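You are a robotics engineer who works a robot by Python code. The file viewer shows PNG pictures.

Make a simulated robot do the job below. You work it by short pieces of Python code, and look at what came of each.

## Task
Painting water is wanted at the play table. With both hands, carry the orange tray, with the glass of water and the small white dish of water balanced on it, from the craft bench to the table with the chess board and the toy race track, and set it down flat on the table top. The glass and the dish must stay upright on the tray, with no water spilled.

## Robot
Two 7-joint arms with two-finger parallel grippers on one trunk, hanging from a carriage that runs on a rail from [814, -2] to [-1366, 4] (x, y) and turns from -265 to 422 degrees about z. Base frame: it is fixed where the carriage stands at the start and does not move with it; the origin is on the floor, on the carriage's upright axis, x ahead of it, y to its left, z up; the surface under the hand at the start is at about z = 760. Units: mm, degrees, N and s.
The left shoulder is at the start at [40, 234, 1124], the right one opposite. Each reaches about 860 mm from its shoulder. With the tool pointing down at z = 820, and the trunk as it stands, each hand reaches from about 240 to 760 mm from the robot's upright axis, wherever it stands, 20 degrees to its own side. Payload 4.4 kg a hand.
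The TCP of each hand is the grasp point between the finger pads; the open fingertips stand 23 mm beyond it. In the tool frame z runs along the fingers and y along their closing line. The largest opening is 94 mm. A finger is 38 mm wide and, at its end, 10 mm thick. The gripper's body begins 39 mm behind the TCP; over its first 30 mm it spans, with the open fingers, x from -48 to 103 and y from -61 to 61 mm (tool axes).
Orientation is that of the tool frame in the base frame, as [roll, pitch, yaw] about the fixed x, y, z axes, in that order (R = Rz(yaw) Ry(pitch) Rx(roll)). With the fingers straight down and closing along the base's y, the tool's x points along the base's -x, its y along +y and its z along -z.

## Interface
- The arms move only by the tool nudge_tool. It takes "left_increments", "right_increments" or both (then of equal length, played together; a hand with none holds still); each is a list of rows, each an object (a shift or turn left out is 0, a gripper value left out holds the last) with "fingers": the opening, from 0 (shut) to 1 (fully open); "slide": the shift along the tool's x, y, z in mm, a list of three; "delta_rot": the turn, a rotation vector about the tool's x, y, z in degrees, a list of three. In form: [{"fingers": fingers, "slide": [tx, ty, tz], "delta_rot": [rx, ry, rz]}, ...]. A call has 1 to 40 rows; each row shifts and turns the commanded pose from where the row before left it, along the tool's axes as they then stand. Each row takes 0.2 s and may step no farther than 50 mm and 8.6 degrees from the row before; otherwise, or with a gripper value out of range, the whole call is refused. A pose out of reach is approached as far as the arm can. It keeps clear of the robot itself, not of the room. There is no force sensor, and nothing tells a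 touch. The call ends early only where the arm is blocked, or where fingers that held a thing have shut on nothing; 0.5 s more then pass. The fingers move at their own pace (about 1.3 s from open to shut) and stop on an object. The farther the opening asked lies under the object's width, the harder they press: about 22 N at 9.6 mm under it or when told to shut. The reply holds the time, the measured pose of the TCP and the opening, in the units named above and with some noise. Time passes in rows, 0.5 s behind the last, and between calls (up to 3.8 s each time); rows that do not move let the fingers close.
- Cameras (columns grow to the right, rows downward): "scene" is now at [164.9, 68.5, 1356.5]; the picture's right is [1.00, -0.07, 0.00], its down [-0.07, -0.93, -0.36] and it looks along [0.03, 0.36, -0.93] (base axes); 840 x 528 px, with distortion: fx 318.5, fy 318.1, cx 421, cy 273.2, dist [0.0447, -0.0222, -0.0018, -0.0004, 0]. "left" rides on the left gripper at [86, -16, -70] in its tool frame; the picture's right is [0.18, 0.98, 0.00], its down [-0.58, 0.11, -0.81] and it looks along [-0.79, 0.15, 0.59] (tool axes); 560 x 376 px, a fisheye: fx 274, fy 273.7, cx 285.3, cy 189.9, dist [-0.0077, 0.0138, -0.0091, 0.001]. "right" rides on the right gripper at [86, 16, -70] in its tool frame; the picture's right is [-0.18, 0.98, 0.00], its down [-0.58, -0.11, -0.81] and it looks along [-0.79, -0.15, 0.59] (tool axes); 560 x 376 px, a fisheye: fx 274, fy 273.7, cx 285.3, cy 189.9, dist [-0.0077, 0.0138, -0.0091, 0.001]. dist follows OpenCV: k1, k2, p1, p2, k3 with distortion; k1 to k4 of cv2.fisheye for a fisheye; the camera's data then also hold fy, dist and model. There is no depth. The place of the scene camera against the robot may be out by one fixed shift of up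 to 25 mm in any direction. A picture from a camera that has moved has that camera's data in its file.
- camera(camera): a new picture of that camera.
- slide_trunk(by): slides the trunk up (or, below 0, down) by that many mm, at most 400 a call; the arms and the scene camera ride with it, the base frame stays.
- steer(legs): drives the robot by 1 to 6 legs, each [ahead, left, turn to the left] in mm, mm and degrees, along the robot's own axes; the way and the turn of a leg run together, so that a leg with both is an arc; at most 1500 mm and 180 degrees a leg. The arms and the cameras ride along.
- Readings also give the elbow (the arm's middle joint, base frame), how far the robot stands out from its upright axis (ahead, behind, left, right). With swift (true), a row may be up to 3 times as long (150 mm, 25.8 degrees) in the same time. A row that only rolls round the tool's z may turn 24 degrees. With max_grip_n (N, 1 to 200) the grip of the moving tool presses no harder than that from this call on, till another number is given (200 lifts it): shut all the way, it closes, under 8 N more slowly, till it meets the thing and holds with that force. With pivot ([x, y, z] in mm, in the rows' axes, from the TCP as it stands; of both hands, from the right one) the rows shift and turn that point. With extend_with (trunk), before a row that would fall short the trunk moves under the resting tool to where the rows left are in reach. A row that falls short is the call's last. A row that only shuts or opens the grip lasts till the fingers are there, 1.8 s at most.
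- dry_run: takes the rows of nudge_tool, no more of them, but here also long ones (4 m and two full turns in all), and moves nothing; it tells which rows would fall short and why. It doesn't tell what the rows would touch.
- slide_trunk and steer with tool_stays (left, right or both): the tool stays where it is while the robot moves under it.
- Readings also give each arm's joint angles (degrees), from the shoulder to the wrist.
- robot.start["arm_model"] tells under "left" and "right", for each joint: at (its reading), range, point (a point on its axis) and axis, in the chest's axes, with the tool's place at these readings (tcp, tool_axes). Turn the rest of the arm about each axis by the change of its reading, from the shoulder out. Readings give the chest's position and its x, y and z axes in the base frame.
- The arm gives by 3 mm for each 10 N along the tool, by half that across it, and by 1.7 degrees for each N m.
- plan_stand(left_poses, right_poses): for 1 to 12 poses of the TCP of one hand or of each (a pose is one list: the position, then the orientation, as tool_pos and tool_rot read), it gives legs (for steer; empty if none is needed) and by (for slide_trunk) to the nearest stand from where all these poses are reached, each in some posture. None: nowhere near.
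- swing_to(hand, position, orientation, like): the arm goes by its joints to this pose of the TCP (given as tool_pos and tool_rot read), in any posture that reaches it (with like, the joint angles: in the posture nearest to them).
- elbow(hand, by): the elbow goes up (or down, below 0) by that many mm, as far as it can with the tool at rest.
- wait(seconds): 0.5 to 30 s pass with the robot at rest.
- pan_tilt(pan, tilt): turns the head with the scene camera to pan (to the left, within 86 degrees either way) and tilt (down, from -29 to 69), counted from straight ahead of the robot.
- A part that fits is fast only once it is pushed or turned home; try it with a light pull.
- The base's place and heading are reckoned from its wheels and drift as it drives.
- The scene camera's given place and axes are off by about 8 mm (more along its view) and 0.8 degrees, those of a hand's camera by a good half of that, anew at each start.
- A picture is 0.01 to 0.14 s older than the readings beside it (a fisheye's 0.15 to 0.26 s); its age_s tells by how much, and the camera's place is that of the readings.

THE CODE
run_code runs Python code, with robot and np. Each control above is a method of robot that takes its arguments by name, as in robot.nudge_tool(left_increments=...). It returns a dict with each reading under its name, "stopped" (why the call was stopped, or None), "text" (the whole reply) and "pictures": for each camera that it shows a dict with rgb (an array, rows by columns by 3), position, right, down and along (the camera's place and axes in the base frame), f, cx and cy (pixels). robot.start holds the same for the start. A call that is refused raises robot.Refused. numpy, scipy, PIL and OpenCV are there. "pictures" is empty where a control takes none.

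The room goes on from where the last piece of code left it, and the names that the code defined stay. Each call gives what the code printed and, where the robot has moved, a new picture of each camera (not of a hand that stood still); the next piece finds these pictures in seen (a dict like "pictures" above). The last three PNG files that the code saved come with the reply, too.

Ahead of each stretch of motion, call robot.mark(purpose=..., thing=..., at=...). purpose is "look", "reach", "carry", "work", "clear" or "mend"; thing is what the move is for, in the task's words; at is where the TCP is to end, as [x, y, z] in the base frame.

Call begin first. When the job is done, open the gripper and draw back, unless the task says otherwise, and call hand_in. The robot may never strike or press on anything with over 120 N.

Request:
begin()

```text
The code runs in /workdir/runs/start0.
time: 0.0
left_tool_pos: [416.2, 171.1, 1050.9]
left_tool_rot: [179.9, 0.0, -180.0]
left_width: 93.9
left_joint angles: [77.0, 40.3, -57.8, 123.2, 94.6, -115.1, 81.1]
left_elbow: [341.2, 456.0, 1071.8]
right_tool_pos: [497.3, -193.5, 1034.0]
right_tool_rot: [179.9, 0.0, -179.9]
right_width: 93.8
right_joint angles: [75.0, 38.6, -57.6, 107.7, 85.0, -115.2, 64.6]
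right_elbow: [342.9, -446.1, 1061.8]
trunk travel left (down, up): [-261.0, 509.0]
robot x, y, heading: [0.3, 0.8, 0.2]
stands out: [549.0, 94.0, 536.0, 527.0]
chest position: [-0.6, -0.2, 1123.6]
chest axes: [[1.0, 0.0, 0.0], [0.0, 1.0, 0.0], [0.0, 0.0, 1.0]]
head pan, tilt: [85.9, 68.8]
at 0 s; pictures: scene, right, left
```

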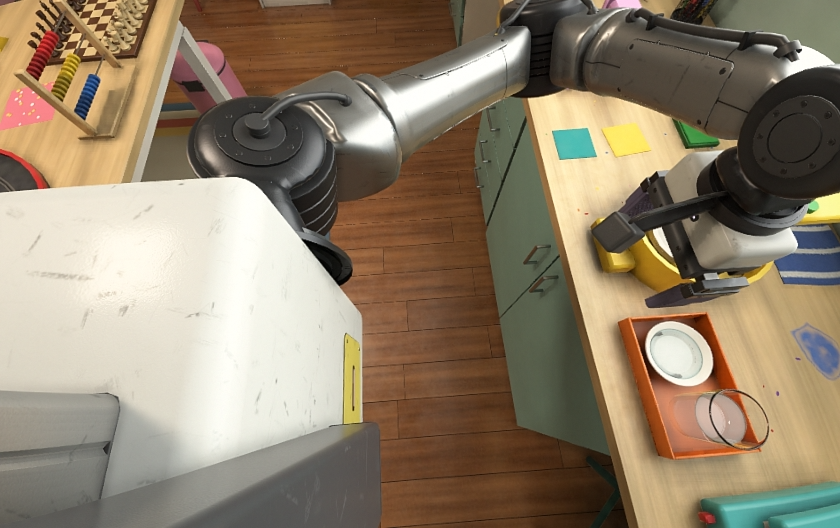

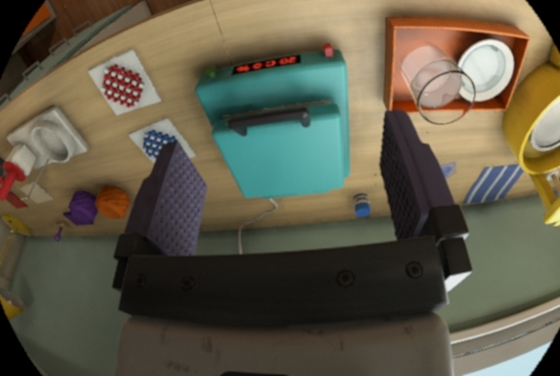

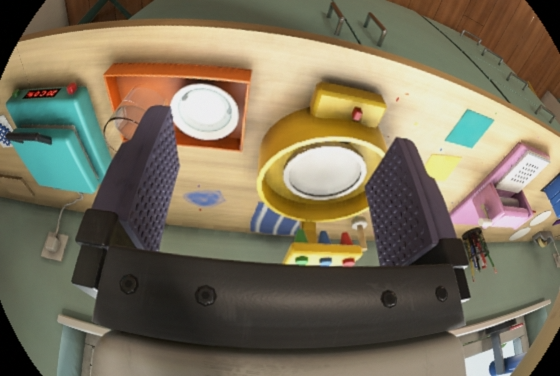

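```python
import numpy as np, cv2
from PIL import Image
s=robot.start
for k,v in s.items():
    if k!='pictures': print(k, v)
for k,p in s['pictures'].items():
    print(k,{a:b for a,b in p.items() if a!='rgb'})
    Image.fromarray(p['rgb']).resize((p['rgb'].shape[1]*2,p['rgb'].shape[0]*2),Image.LANCZOS).save(f'start_{k}.png')
```

```text
stopped None
text time: 0.0
left_tool_pos: [416.2, 171.1, 1050.9]
left_tool_rot: [179.9, 0.0, -180.0]
left_width: 93.9
left_joint angles: [77.0, 40.3, -57.8, 123.2, 94.6, -115.1, 81.1]
left_elbow: [341.2, 456.0, 1071.8]
right_tool_pos: [497.3, -193.5, 1034.0]
right_tool_rot: [179.9, 0.0, -179.9]
right_width: 93.8
right_joint angles: [75.0, 38.6, -57.6, 107.7, 85.0, -115.2, 64.6]
right_elbow: [342.9, -446.1, 1061.8]
trunk travel left (down, up): [-261.0, 509.0]
robot x, y, heading: [0.3, 0.8, 0.2]
stands out: [549.0, 94.0, 536.0, 527.0]
chest position: [-0.6, -0.2, 1123.6]
chest axes: [[1.0, 0.0, 0.0], [0.0, 1.0, 0.0], [0.0, 0.0, 1.0]]
head pan, tilt: [85.9, 68.8]
time 0.0
left_tool_pos [416.2, 171.1, 1050.9]
left_tool_rot [179.9, 0.0, -180.0]
left_width 93.9
left_joint angles [77.0, 40.3, -57.8, 123.2, 94.6, -115.1, 81.1]
left_elbow [341.2, 456.0, 1071.8]
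right_tool_pos [497.3, -193.5, 1034.0]
right_tool_rot [179.9, 0.0, -179.9]
right_width 93.8
right_joint angles [75.0, 38.6, -57.6, 107.7, 85.0, -115.2, 64.6]
right_elbow [342.9, -446.1, 1061.8]
trunk travel left (down, up) [-261.0, 509.0]
robot x, y, heading [0.3, 0.8, 0.2]
stands out [549.0, 94.0, 536.0, 527.0]
chest position [-0.6, -0.2, 1123.6]
chest axes [[1.0, 0.0, 0.0], [0.0, 1.0, 0.0], [0.0, 0.0, 1.0]]
head pan, tilt [85.9, 68.8]
arm_model {'left': {'at': [76.99, 40.29, -57.85, 123.19, 94.63, -115.15, 81.14], 'range': [[-66.0, 170.0], [-23.0, 147.0], [-147.0, 147.0], [2.0, 144.0], [-164.0, 164.0], [-115.0, 115.0], [-172.0, 172.0]], 'point': [[40.0, 161.4, 0.0], [40.0, 234.4, 0.0], [123.5, 307.0, -19.3], [338.8, 456.3, -51.9], [384.0, 369.0, -5.4], [414.9, 171.1, 88.6], [414.9, 171.1, 33.6]], 'axis': [[0.0, -1.0, 0.0], [0.2251, 0.0, 0.9743], [-0.7432, -0.6467, 0.1717], [0.1447, -0.4059, -0.9024], [-0.1398, 0.8944, -0.4248], [-0.988, -0.1543, 0.0003], [0.0004, -0.0002, 1.0]], 'slides': [False, False, False, False, False, False, False], 'tcp': [414.8, 171.1, -73.4], 'tool_axes': [[-1.0, -0.0003, 0.0004], [-0.0003, 1.0, 0.0002], [-0.0004, 0.0002, -1.0]]}, 'right': {'at': [74.98, 38.56, -57.58, 107.65, 85.05, -115.16, 64.62], 'range': [[-66.0, 170.0], [-23.0, 147.0], [-147.0, 147.0], [2.0, 144.0], [-164.0, 164.0], [-115.0, 115.0], [-172.0, 172.0]], 'point': [[40.0, -161.4, 0.0], [40.0, -234.3, 0.0], [124.8, -304.4, -22.7], [343.1, -447.2, -64.0], [412.1, -374.3, -22.1], [497.9, -193.2, 71.9], [497.9, -193.3, 16.9]], 'axis': [[0.0, -1.0, 0.0], [-0.2592, 0.0, -0.9658], [0.7552, -0.6234, -0.2027], [-0.104, -0.4192, 0.9019], [0.3877, 0.818, 0.4249], [0.9035, -0.4286, 0.0007], [0.0005, -0.0006, -1.0]], 'slides': [False, False, False, False, False, False, False], 'tcp': [498.0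, -193.3, -90.1], 'tool_axes': [[-1.0, -0.0001, -0.0005], [-0.0001, 1.0, -0.0006], [0.0005, -0.0006, -1.0]]}}
scene {'position': array([ 164.9,   68.5, 1356.5]), 'right': array([ 0.9975, -0.0707,  0.    ]), 'down': array([-0.0659, -0.9297, -0.3624]), 'along': array([ 0.0256,  0.3614, -0.932 ]), 'f': 318.5, 'cx': 421.0, 'cy': 273.2, 'fy': 318.1, 'dist': array([ 0.0447, -0.0222, -0.0018, -0.0004,  0.    ]), 'model': 'radial', 'age_s': 0.043}
right {'position': array([ 411.8, -177.6, 1104.3]), 'right': array([ 0.1841,  0.9829, -0.0012]), 'down': array([ 0.581 , -0.1079,  0.8068]), 'along': array([ 0.7928, -0.1492, -0.5909]), 'f': 274.0, 'cx': 285.3, 'cy': 189.9, 'fy': 273.7, 'dist': array([-0.0077,  0.0138, -0.0091,  0.001 ]), 'model': 'fisheye', 'age_s': 0.214}
left {'position': array([ 328.6,  155.9, 1121.3]), 'right': array([-1.846e-01,  9.828e-01, -5.000e-04]), 'down': array([0.5808, 0.1095, 0.8067]), 'along': array([ 0.7929,  0.1486, -0.591 ]), 'f': 274.0, 'cx': 285.3, 'cy': 189.9, 'fy': 273.7, 'dist': array([-0.0077,  0.0138, -0.0091,  0.001 ]), 'model': 'fisheye', 'age_s': 0.22}
at 0 s; pictures: start_scene.png, start_right.png, start_left.png
```

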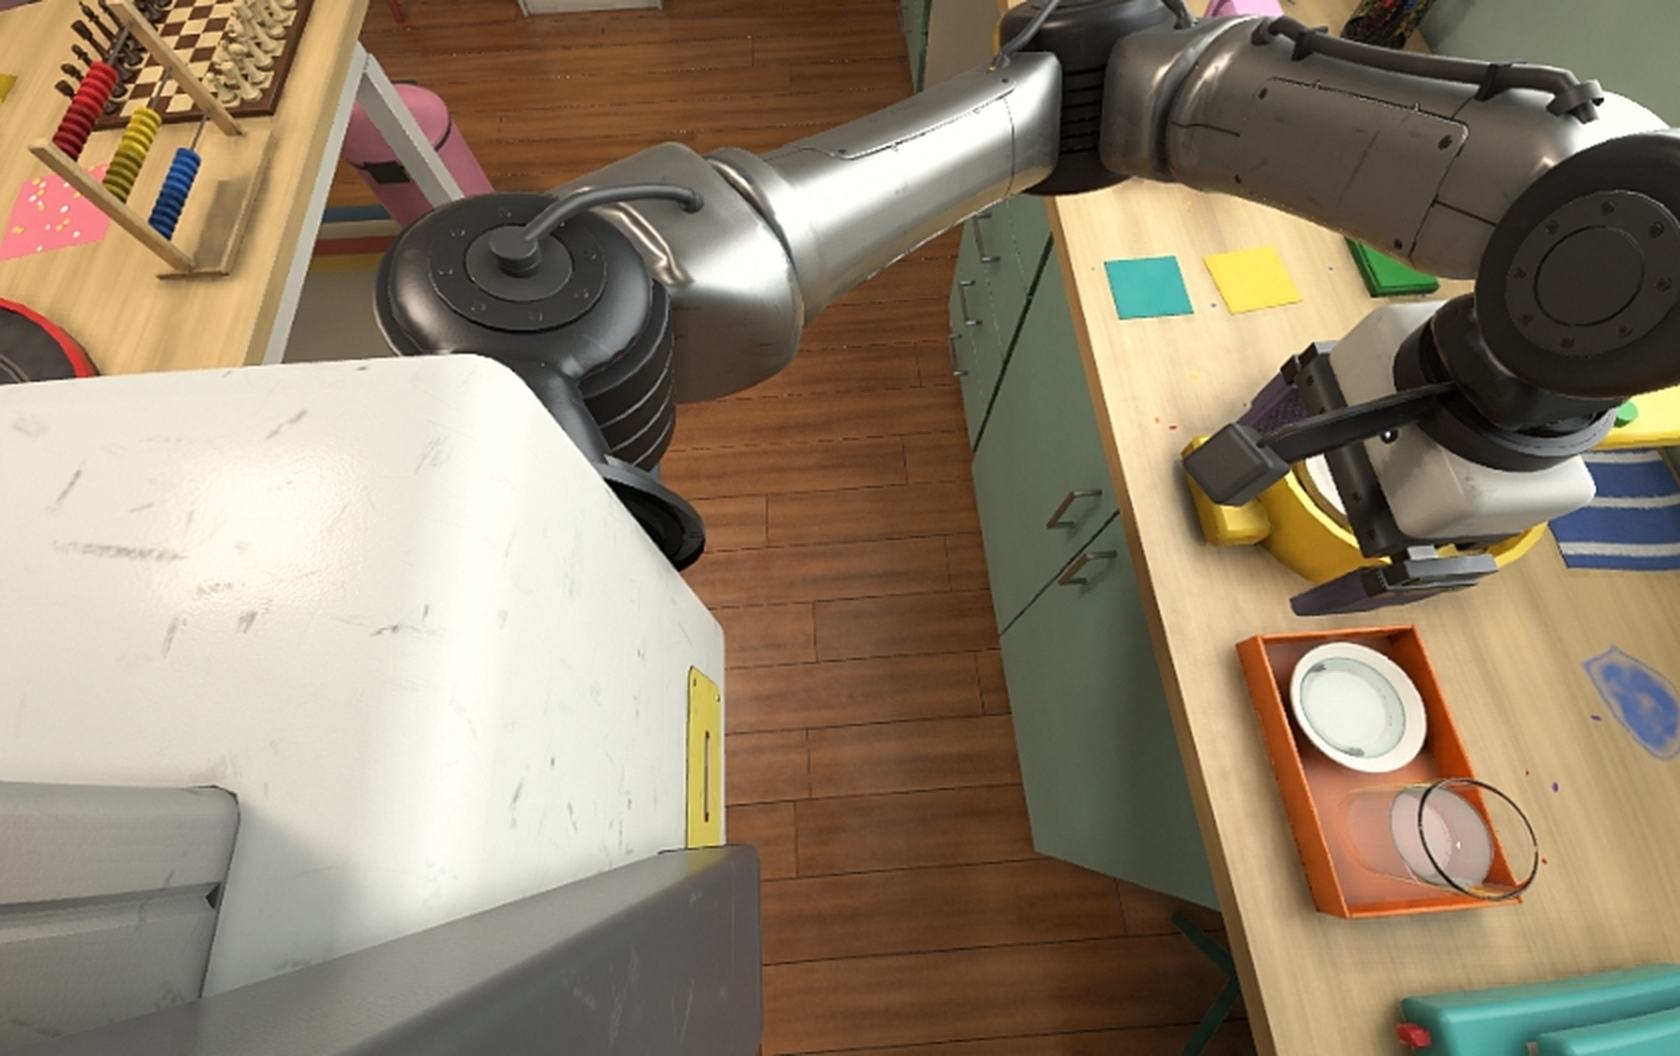

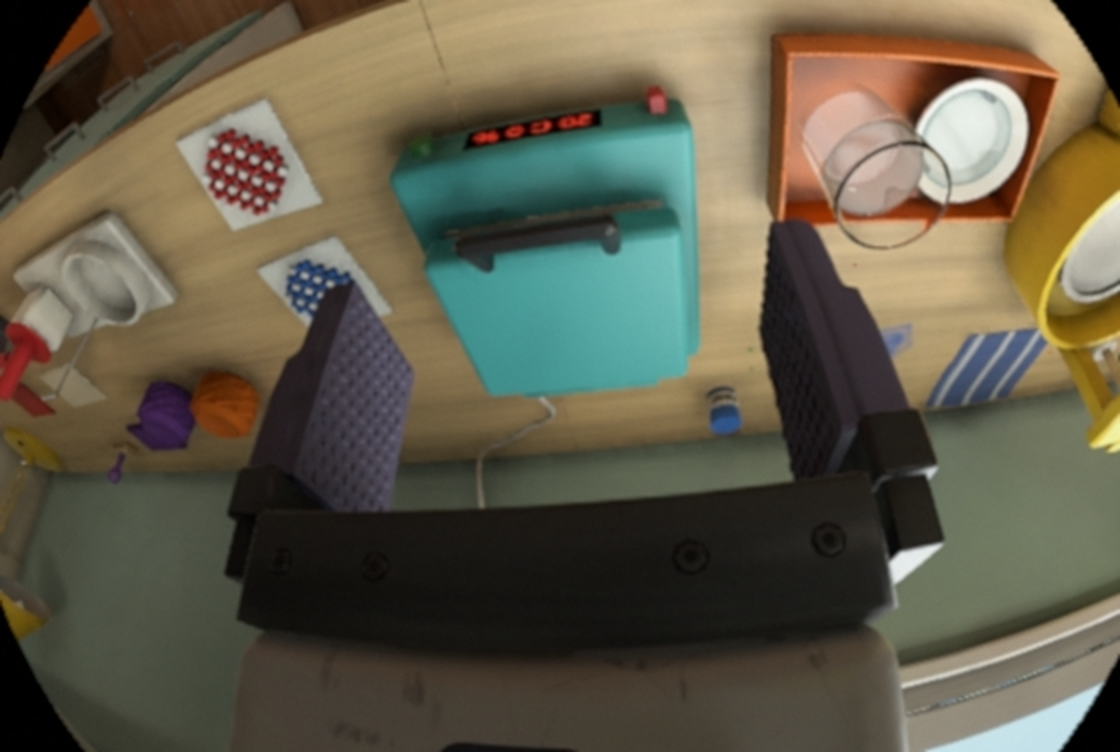

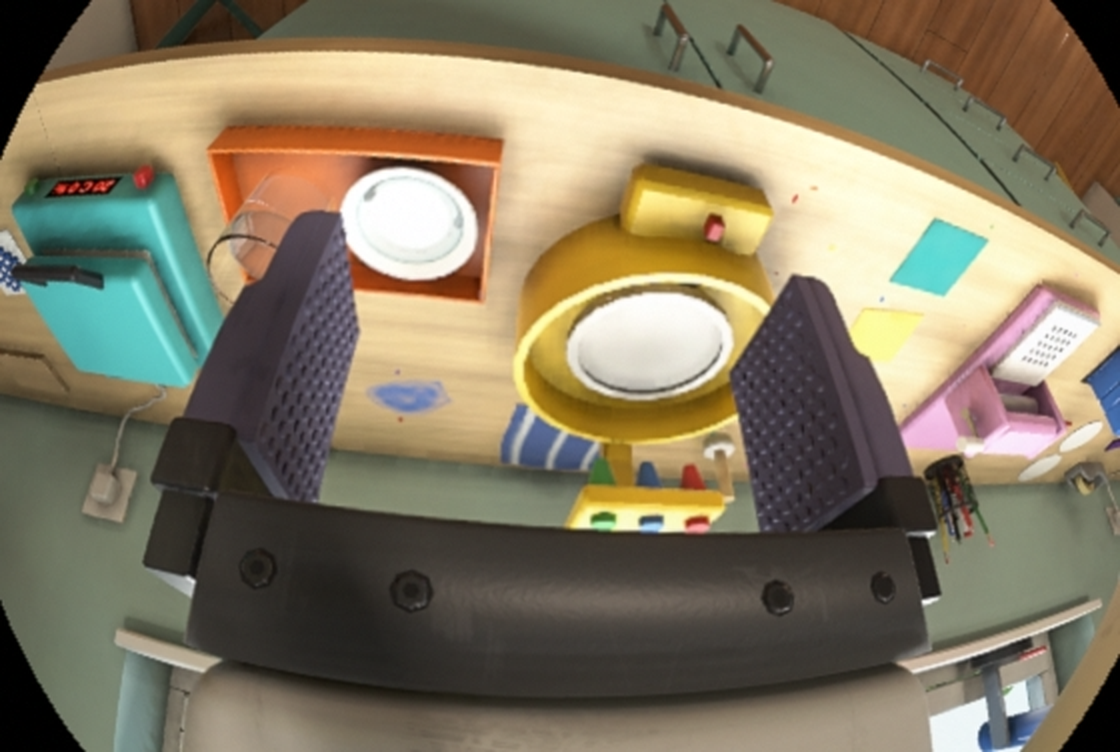

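```python
from scipy.spatial.transform import Rotation as Rot
def Kof(p): return np.array([[p['f'],0,p['cx']],[0,p.get('fy',p['f']),p['cy']],[0,0,1.]])
def Rof(p): return np.stack([p['right'],p['down'],p['along']],1)
def ray(p,uv):
    pts=np.array(uv,float).reshape(-1,1,2)
    if p['model']=='fisheye': n=cv2.fisheye.undistortPoints(pts,Kof(p),np.array(p['dist'],float))
    else: n=cv2.undistortPointsIter(pts,Kof(p),np.array(p['dist'],float),None,None,(cv2.TERM_CRITERIA_COUNT|cv2.TERM_CRITERIA_EPS,100,1e-9))
    n=n.reshape(-1,2); d=np.c_[n,np.ones(len(n))]@Rof(p).T
    d/=np.linalg.norm(d,axis=1)[:,None]
    return d if len(d)>1 else d[0]
def onz(p,uv,z):
    d=np.atleast_2d(ray(p,uv)); o=np.array(p['position'])
    r=o+d*((z-o[2])/d[:,2])[:,None]
    return r if len(r)>1 else r[0]
def proj(p,X):
    X=np.atleast_2d(np.array(X,float)); c=(X-p['position'])@Rof(p)
    if p['model']=='fisheye': uv,_=cv2.fisheye.projectPoints(c.reshape(-1,1,3),np.zeros(3),np.zeros(3),Kof(p),np.array(p['dist'],float))
    else: uv,_=cv2.projectPoints(c.reshape(-1,1,3),np.zeros(3),np.zeros(3),Kof(p),np.array(p['dist'],float))
    return uv.reshape(-1,2)
def tri(obs):
    A=np.zeros((3,3));b=np.zeros(3)
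    for p,uv in obs:
        d=ray(p,uv);M=np.eye(3)-np.outer(d,d);A+=M;b+=M@p['position']
    X=np.linalg.solve(A,b)
    return X,[np.round(proj(p,X)[0]-uv,1) for p,uv in obs]
def crop(p,box,sc,name,grid=10):
    x0,y0,x1,y1=box
    im=cv2.resize(p['rgb'][y0:y1,x0:x1],None,fx=sc,fy=sc,interpolation=cv2.INTER_CUBIC).copy()
    for x in range((x0+grid-1)//grid*grid,x1,grid):
        X=int((x-x0+.5)*sc); cv2.line(im,(X,0),(X,8),(0,255,255),1)
        if x%(2*grid)==0: cv2.putText(im,str(x),(X-12,20),0,0.4,(0,255,255),1)
    for y in range((y0+grid-1)//grid*grid,y1,grid):
        Y=int((y-y0+.5)*sc); cv2.line(im,(0,Y),(8,Y),(0,255,255),1)
        if y%(2*grid)==0: cv2.putText(im,str(y),(10,Y+4),0,0.4,(0,255,255),1)
    Image.fromarray(im).save(name); return im
np.set_printoptions(precision=1,suppress=True)
S0=robot.start['pictures']
crop(S0['scene'],(600,295,790,475),6,'a.png')
crop(S0['left'],(90,50,270,170),7,'b.png')
crop(S0['right'],(370,0,550,135),7,'c.png')
```

```text
at 0 s; pictures: a.png, b.png, c.png
```

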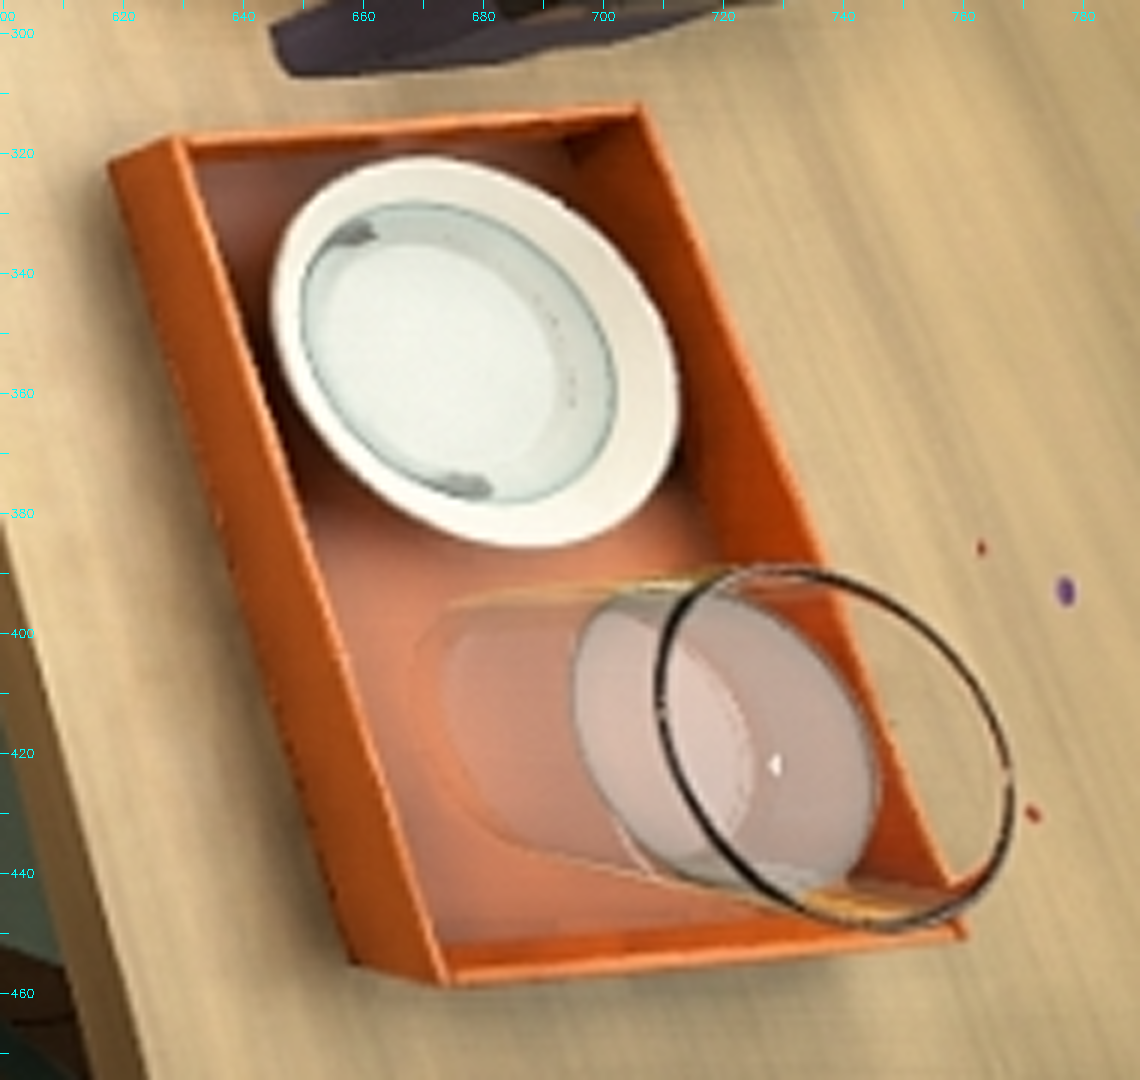

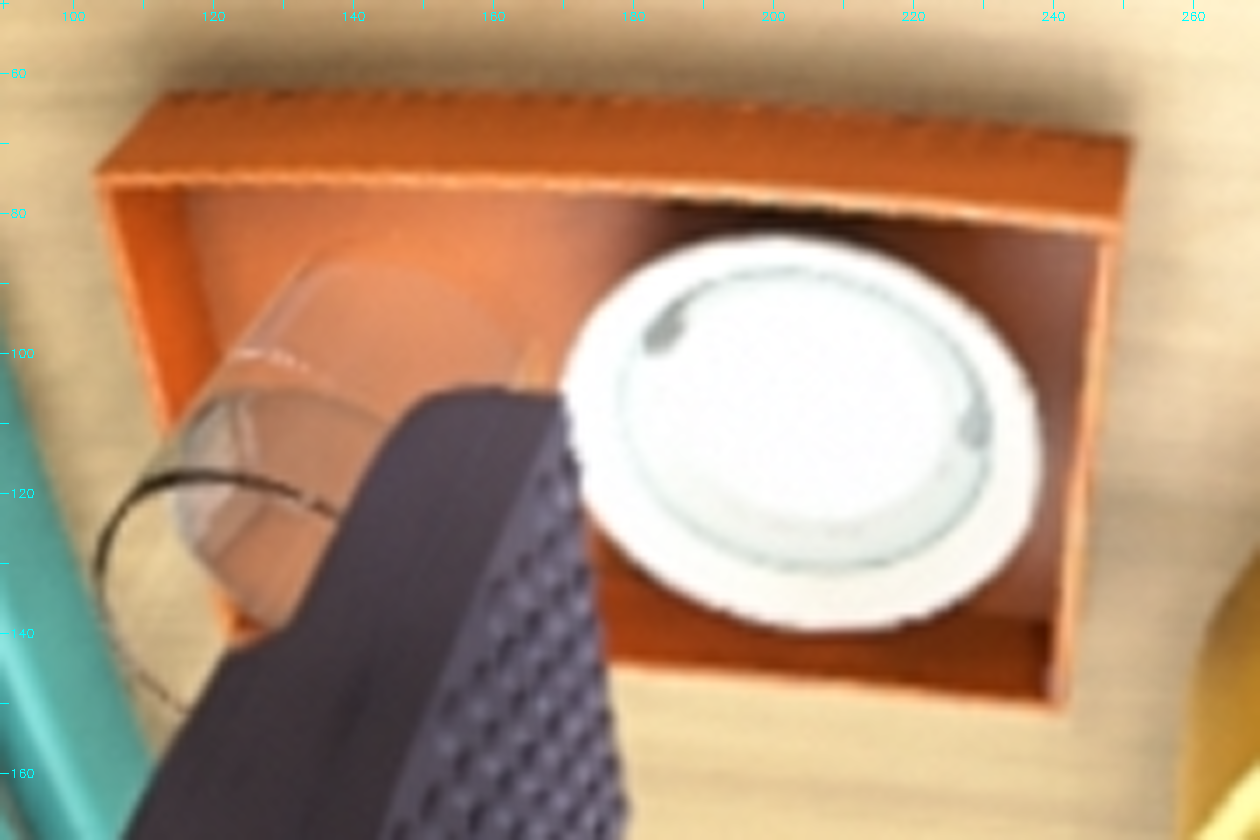

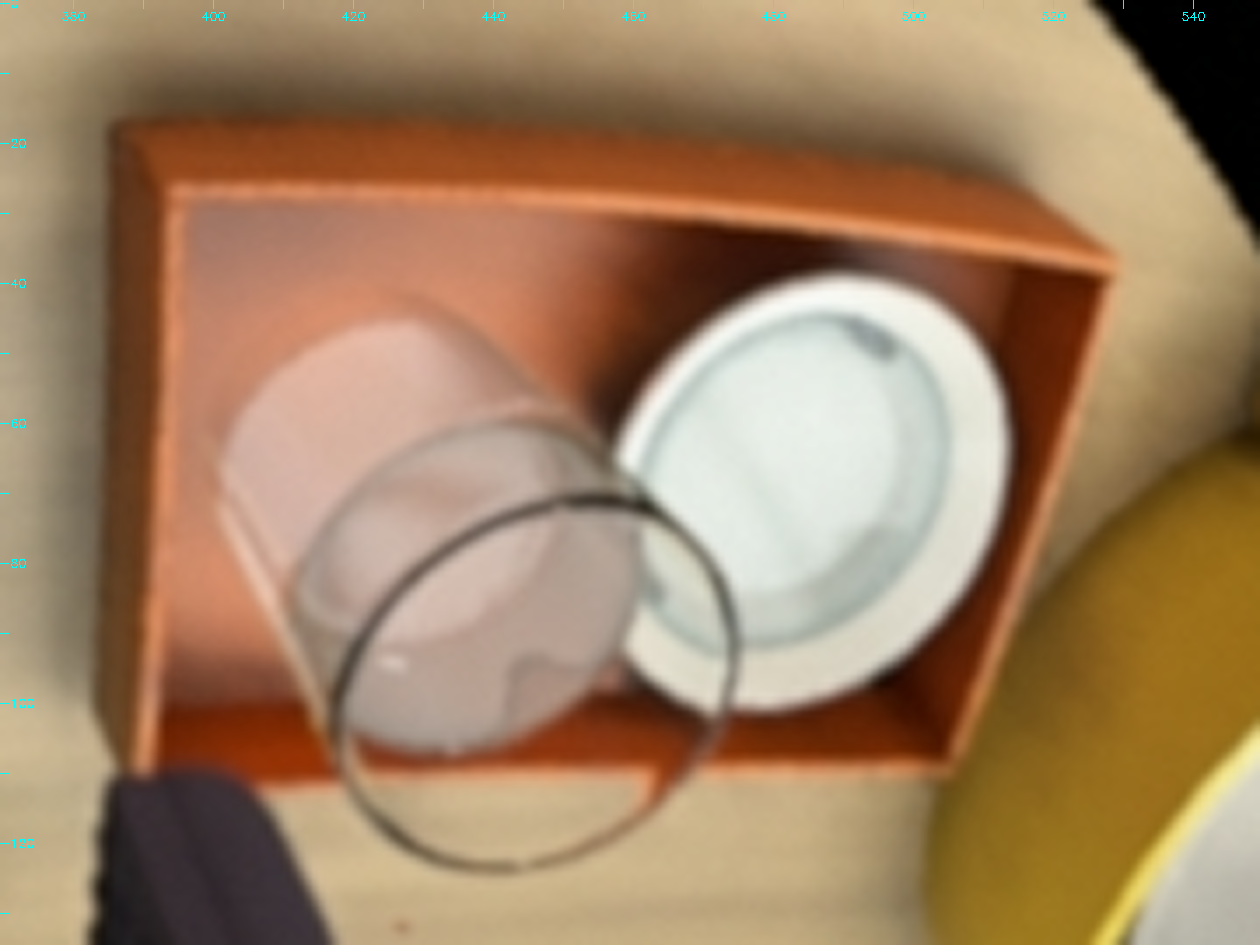

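```python
def px(box,sc,X,Y): return np.array([box[0]+X/sc-.5,box[1]+Y/sc-.5])
a=lambda X,Y:(S0['scene'],px((600,295),6,X,Y))
b=lambda X,Y:(S0['left'],px((90,50),7,X,Y))
c=lambda X,Y:(S0['right'],px((370,0),7,X,Y))
obs={'top near-left':[a(177,140),b(1114,224),c(1112,265)],
'top far-left':[a(641,107),b(1060,709),c(955,769)],
'top near-right':[a(445,980),b(102,179),c(174,192)],
'top far-right':[a(964,936),b(232,640)],
'bot near-left':[a(108,164),b(1133,139),c(1015,186)],
'bot near-right':[a(353,962),b(165,94),c(114,125)],
'inner bot far-left':[a(565,143),b(1047,625)],
}
for k,o in obs.items():
    print(k,*tri(o))
    if len(o)==3: print('    hands only',*tri(o[1:]))
def circ(pts):
    A=np.c_[2*pts[:,:2],np.ones(len(pts))]; s=np.linalg.lstsq(A,(pts[:,:2]**2).sum(1),rcond=None)[0]
    return s[:2],np.sqrt(s[2]+s[0]**2+s[1]**2)
dish={'scene':[a(420,156),a(272,300),a(530,547),a(680,400),a(580,220),a(360,470)],
'left':[b(780,235),b(562,385),b(830,632),b(1042,470),b(970,305),b(660,580)],
'right':[c(850,272),c(1011,450),c(760,714),c(618,455),c(925,640),c(710,335)]}
glass={'scene':[a(780,568),a(659,700),a(885,928),a(1011,790),a(930,630),a(740,865)],
'right':[c(585,498),c(337,720),c(500,867),c(736,650),c(430,565),c(660,803)]}
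for z in (785,795,805):
    print('dish',z,[circ(np.array([onz(p,uv,z) for p,uv in o])) for o in dish.values()])
for z in (850,865,880,895):
    print('glass',z,[circ(np.array([onz(p,uv,z) for p,uv in o])) for o in glass.values()])
print(onz(S0['scene'],[(183,0),(123,182),(0,152),(47,187),(80,138),(115,137),(140,57),(157,0)],760))
print(onz(S0['scene'],[(527,100),(600,384),(625,475)],760))
```

```text
top near-left [535.7 156.5 792.8] [array([-0.8, 10.9]), array([9.6, 3.8]), array([3.4, 1.7])]
    hands only [530.8 143.1 796.6] [array([0. , 1.1]), array([-0.2, -1.1])]
top far-left [673.4 156.8 794.2] [array([ 0.7, 10.7]), array([8.1, 2.3]), array([2.5, 1.2])]
    hands only [664.9 142.8 800. ] [array([-0. ,  0.4]), array([-0.1, -0.4])]
top near-right [531.5 -61.7 802. ] [array([ 1.3, 16.4]), array([7.7, 1.9]), array([9.4, 0.8])]
    hands only [528.6 -74.1 803. ] [array([0.1, 0.7]), array([-0.3, -0.9])]
top far-right [604.9 -29.2 867.2] [array([-5.1,  1. ]), array([0.4, 3.9])]
bot near-left [535.2 156.7 757.2] [array([-1.2, 10.6]), array([8.9, 3.4]), array([3.6, 2.2])]
    hands only [530.1 143.3 761.2] [array([0. , 0.6]), array([-0.2, -0.7])]
bot near-right [529.6 -62.4 770.3] [array([ 0.9, 15.7]), array([7.3, 2.3]), array([8.8, 0.4])]
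    hands only [526.8 -74.8 770.9] [array([0.2, 1. ]), array([-0.4, -1.3])]
inner bot far-left [552.7 145.3 898.6] [array([-6.2,  2.6]), array([1. , 6.9])]
dish 785 [(array([613.9, 112.4]), np.float64(55.018983941637224)), (array([604.2,  76.6]), np.float64(57.130358602313734)), (array([604.4,  88.1]), np.float64(56.399725255692516))]
dish 795 [(array([606. , 111.6]), np.float64(54.05627206164215)), (array([596.,  79.]), np.float64(55.431567088717124)), (array([598.4,  79.8]), np.float64(54.63336993919384))]
dish 805 [(array([598.2, 110.9]), np.float64(53.09356018165198)), (array([587.8,  81.3]), np.float64(53.732775575118595)), (array([592.3,  71.4]), np.float64(52.86701462269917))]
glass 850 [(array([614.7,  10.2]), np.float64(40.102282414493914)), (array([605.3, -14. ]), np.float64(40.39618238591483))]
glass 865 [(array([601.4,  12. ]), np.float64(38.914653122855526)), (array([593.9, -23.6]), np.float64(38.01339537929473))]
glass 880 [(array([588.1,  13.7]), np.float64(37.72702383120777)), (array([582.4, -33.3]), np.float64(35.63060837265136))]
glass 895 [(array([574.7,  15.4]), np.float64(36.53939453957319)), (array([571. , -42.9]), np.float64(33.247821365999364))]
[[-447.7 1196.7  760. ]
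 [-457.4  560.   760. ]
 [-775.8  669.2  760. ]
 [-621.9  558.4  760. ]
 [-590.2  693.3  760. ]
 [-508.4  690.3  760. ]
 [-514.8  961.7  760. ]
 [-524.4 1203.7  760. ]]
[[478.4 744.1 760. ]
 [478.9  69.6 760. ]
 [480.1 -67.1 760. ]]
at 0 s; pictures: none, as the robot has not moved
```

```python
robot.mark(purpose="look",thing="table with the chess board and the toy race track",at=[497,-193,1034])
r=robot.pan_tilt(pan=-86,tilt=42)
SR=robot.camera(camera="scene")['pictures']['scene']
robot.mark(purpose="look",thing="orange tray",at=[497,-193,1034])
r=robot.pan_tilt(pan=0,tilt=50)
print(r['text'])
SF=robot.camera(camera="scene")['pictures']['scene']
def big(p,name,sc=2): Image.fromarray(p['rgb']).resize((p['rgb'].shape[1]*sc,p['rgb'].shape[0]*sc),Image.LANCZOS).save(name)
big(SR,'a.png');big(SF,'b.png')
for p in (SR,SF): print({k:(v.tolist() if hasattr(v,'tolist') else v) for k,v in p.items() if k!='rgb'})
```

```text
time: 5.0
left_tool_pos: [416.2, 171.1, 1050.9]
left_tool_rot: [179.9, 0.0, -180.0]
left_width: 93.9
left_joint angles: [77.0, 40.3, -57.8, 123.2, 94.6, -115.2, 81.1]
left_elbow: [341.2, 456.0, 1071.8]
right_tool_pos: [497.3, -193.5, 1034.0]
right_tool_rot: [179.9, 0.0, -179.9]
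right_width: 93.8
right_joint angles: [75.0, 38.6, -57.6, 107.7, 85.0, -115.2, 64.6]
right_elbow: [342.9, -446.1, 1061.8]
trunk travel left (down, up): [-261.0, 509.0]
robot x, y, heading: [0.3, 0.8, 0.2]
stands out: [549.0, 94.0, 536.0, 527.0]
chest position: [-0.6, -0.2, 1123.6]
chest axes: [[1.0, 0.0, 0.0], [0.0, 1.0, 0.0], [0.0, 0.0, 1.0]]
head pan, tilt: [-0.1, 50.1]
{'position': [168.0, -109.8, 1399.0], 'right': [-0.9974, -0.0725, 0.0], 'down': [-0.0485, 0.6671, -0.7434], 'along': [0.0539, -0.7415, -0.6688], 'f': 318.5, 'cx': 421.0, 'cy': 273.2, 'fy': 318.1, 'dist': [0.0447, -0.0222, -0.0018, -0.0004, 0.0], 'model': 'radial', 'age_s': 0.043}
{'position': [259.7, -0.2, 1384.2], 'right': [-0.0017, -1.0, 0.0], 'down': [-0.7668, 0.0013, -0.6419], 'along': [0.6419, -0.0011, -0.7668], 'f': 318.5, 'cx': 421.0, 'cy': 273.2, 'fy': 318.1, 'dist': [0.0447, -0.0222, -0.0018, -0.0004, 0.0], 'model': 'radial', 'age_s': 0.043}
at 5 s; pictures: scene, a.png, b.png
```

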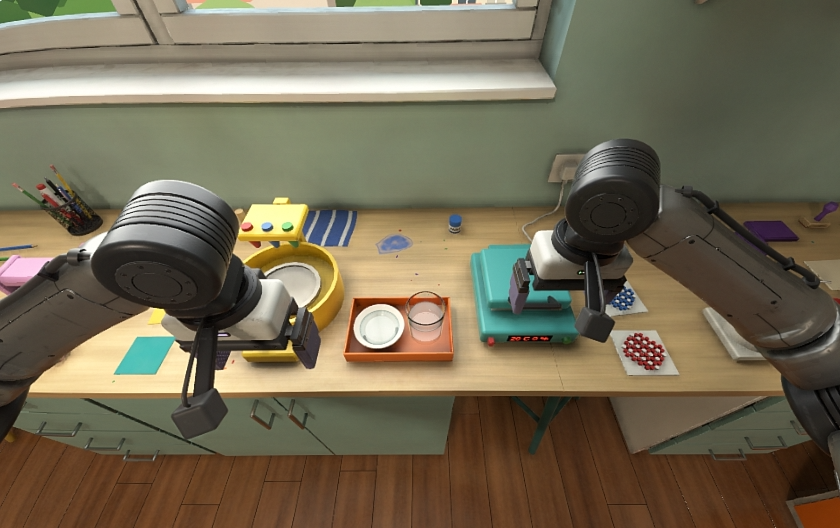

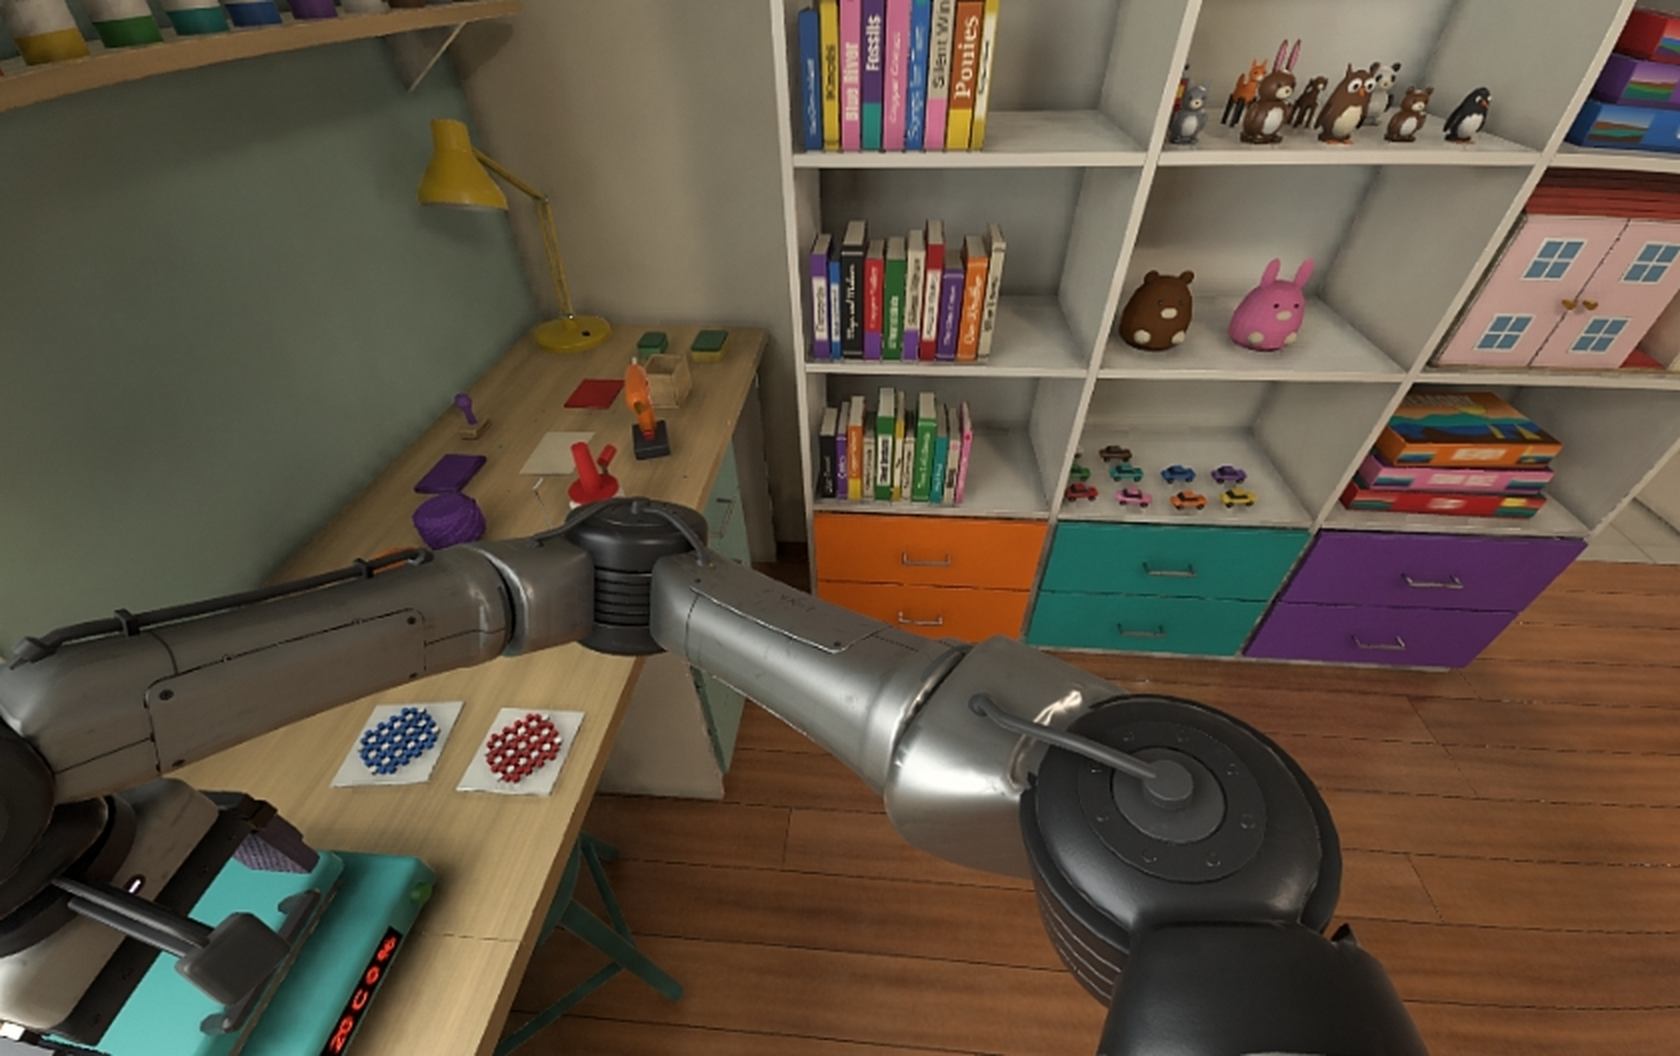

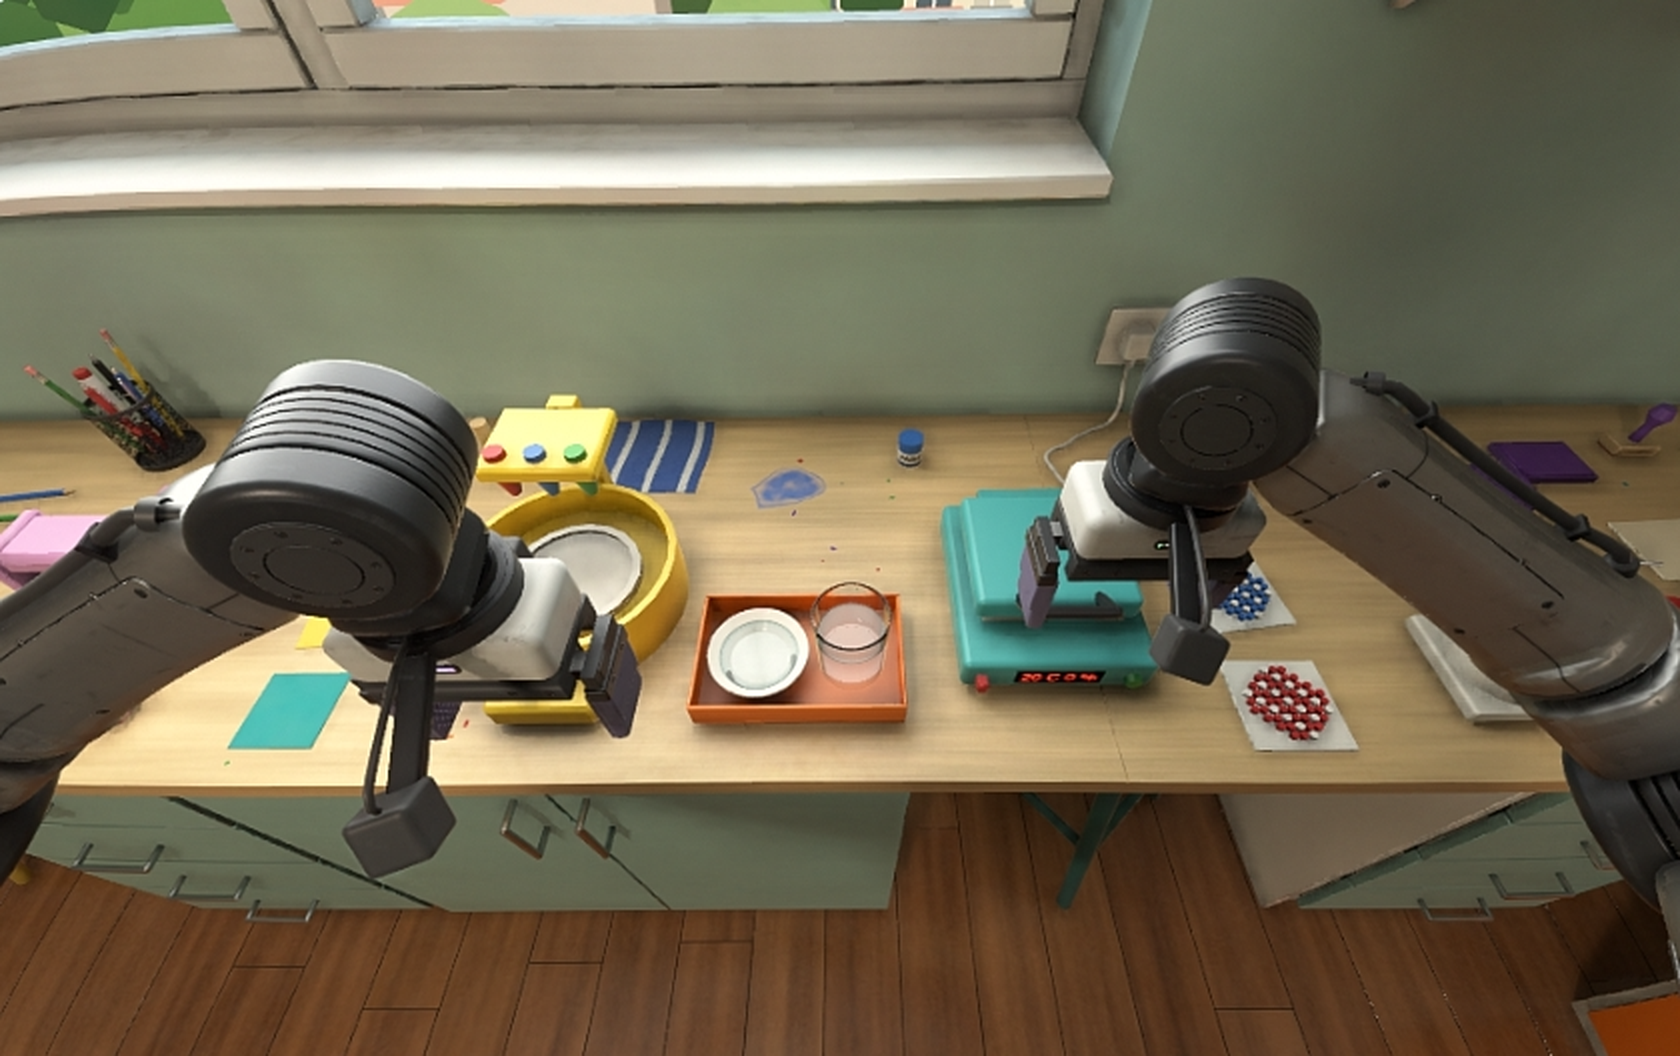

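```python
def avg(cam,n=5):
    ps=[robot.camera(camera=cam)['pictures'][cam] for _ in range(n)]
    p=dict(ps[0]); p['rgb']=np.mean([q['rgb'] for q in ps],0).astype(np.uint8)
    for k in('position','right','down','along'): p[k]=np.mean([q[k] for q in ps],0)
    return p
SF=avg('scene')
crop(SF,(320,235,500,375),8,'a.png')
crop(SF,(150,230,350,445),5,'b.png')
crop(SF,(460,200,660,360),7,'c.png')
```

```text
at 5 s; pictures: a.png, b.png, c.png
```

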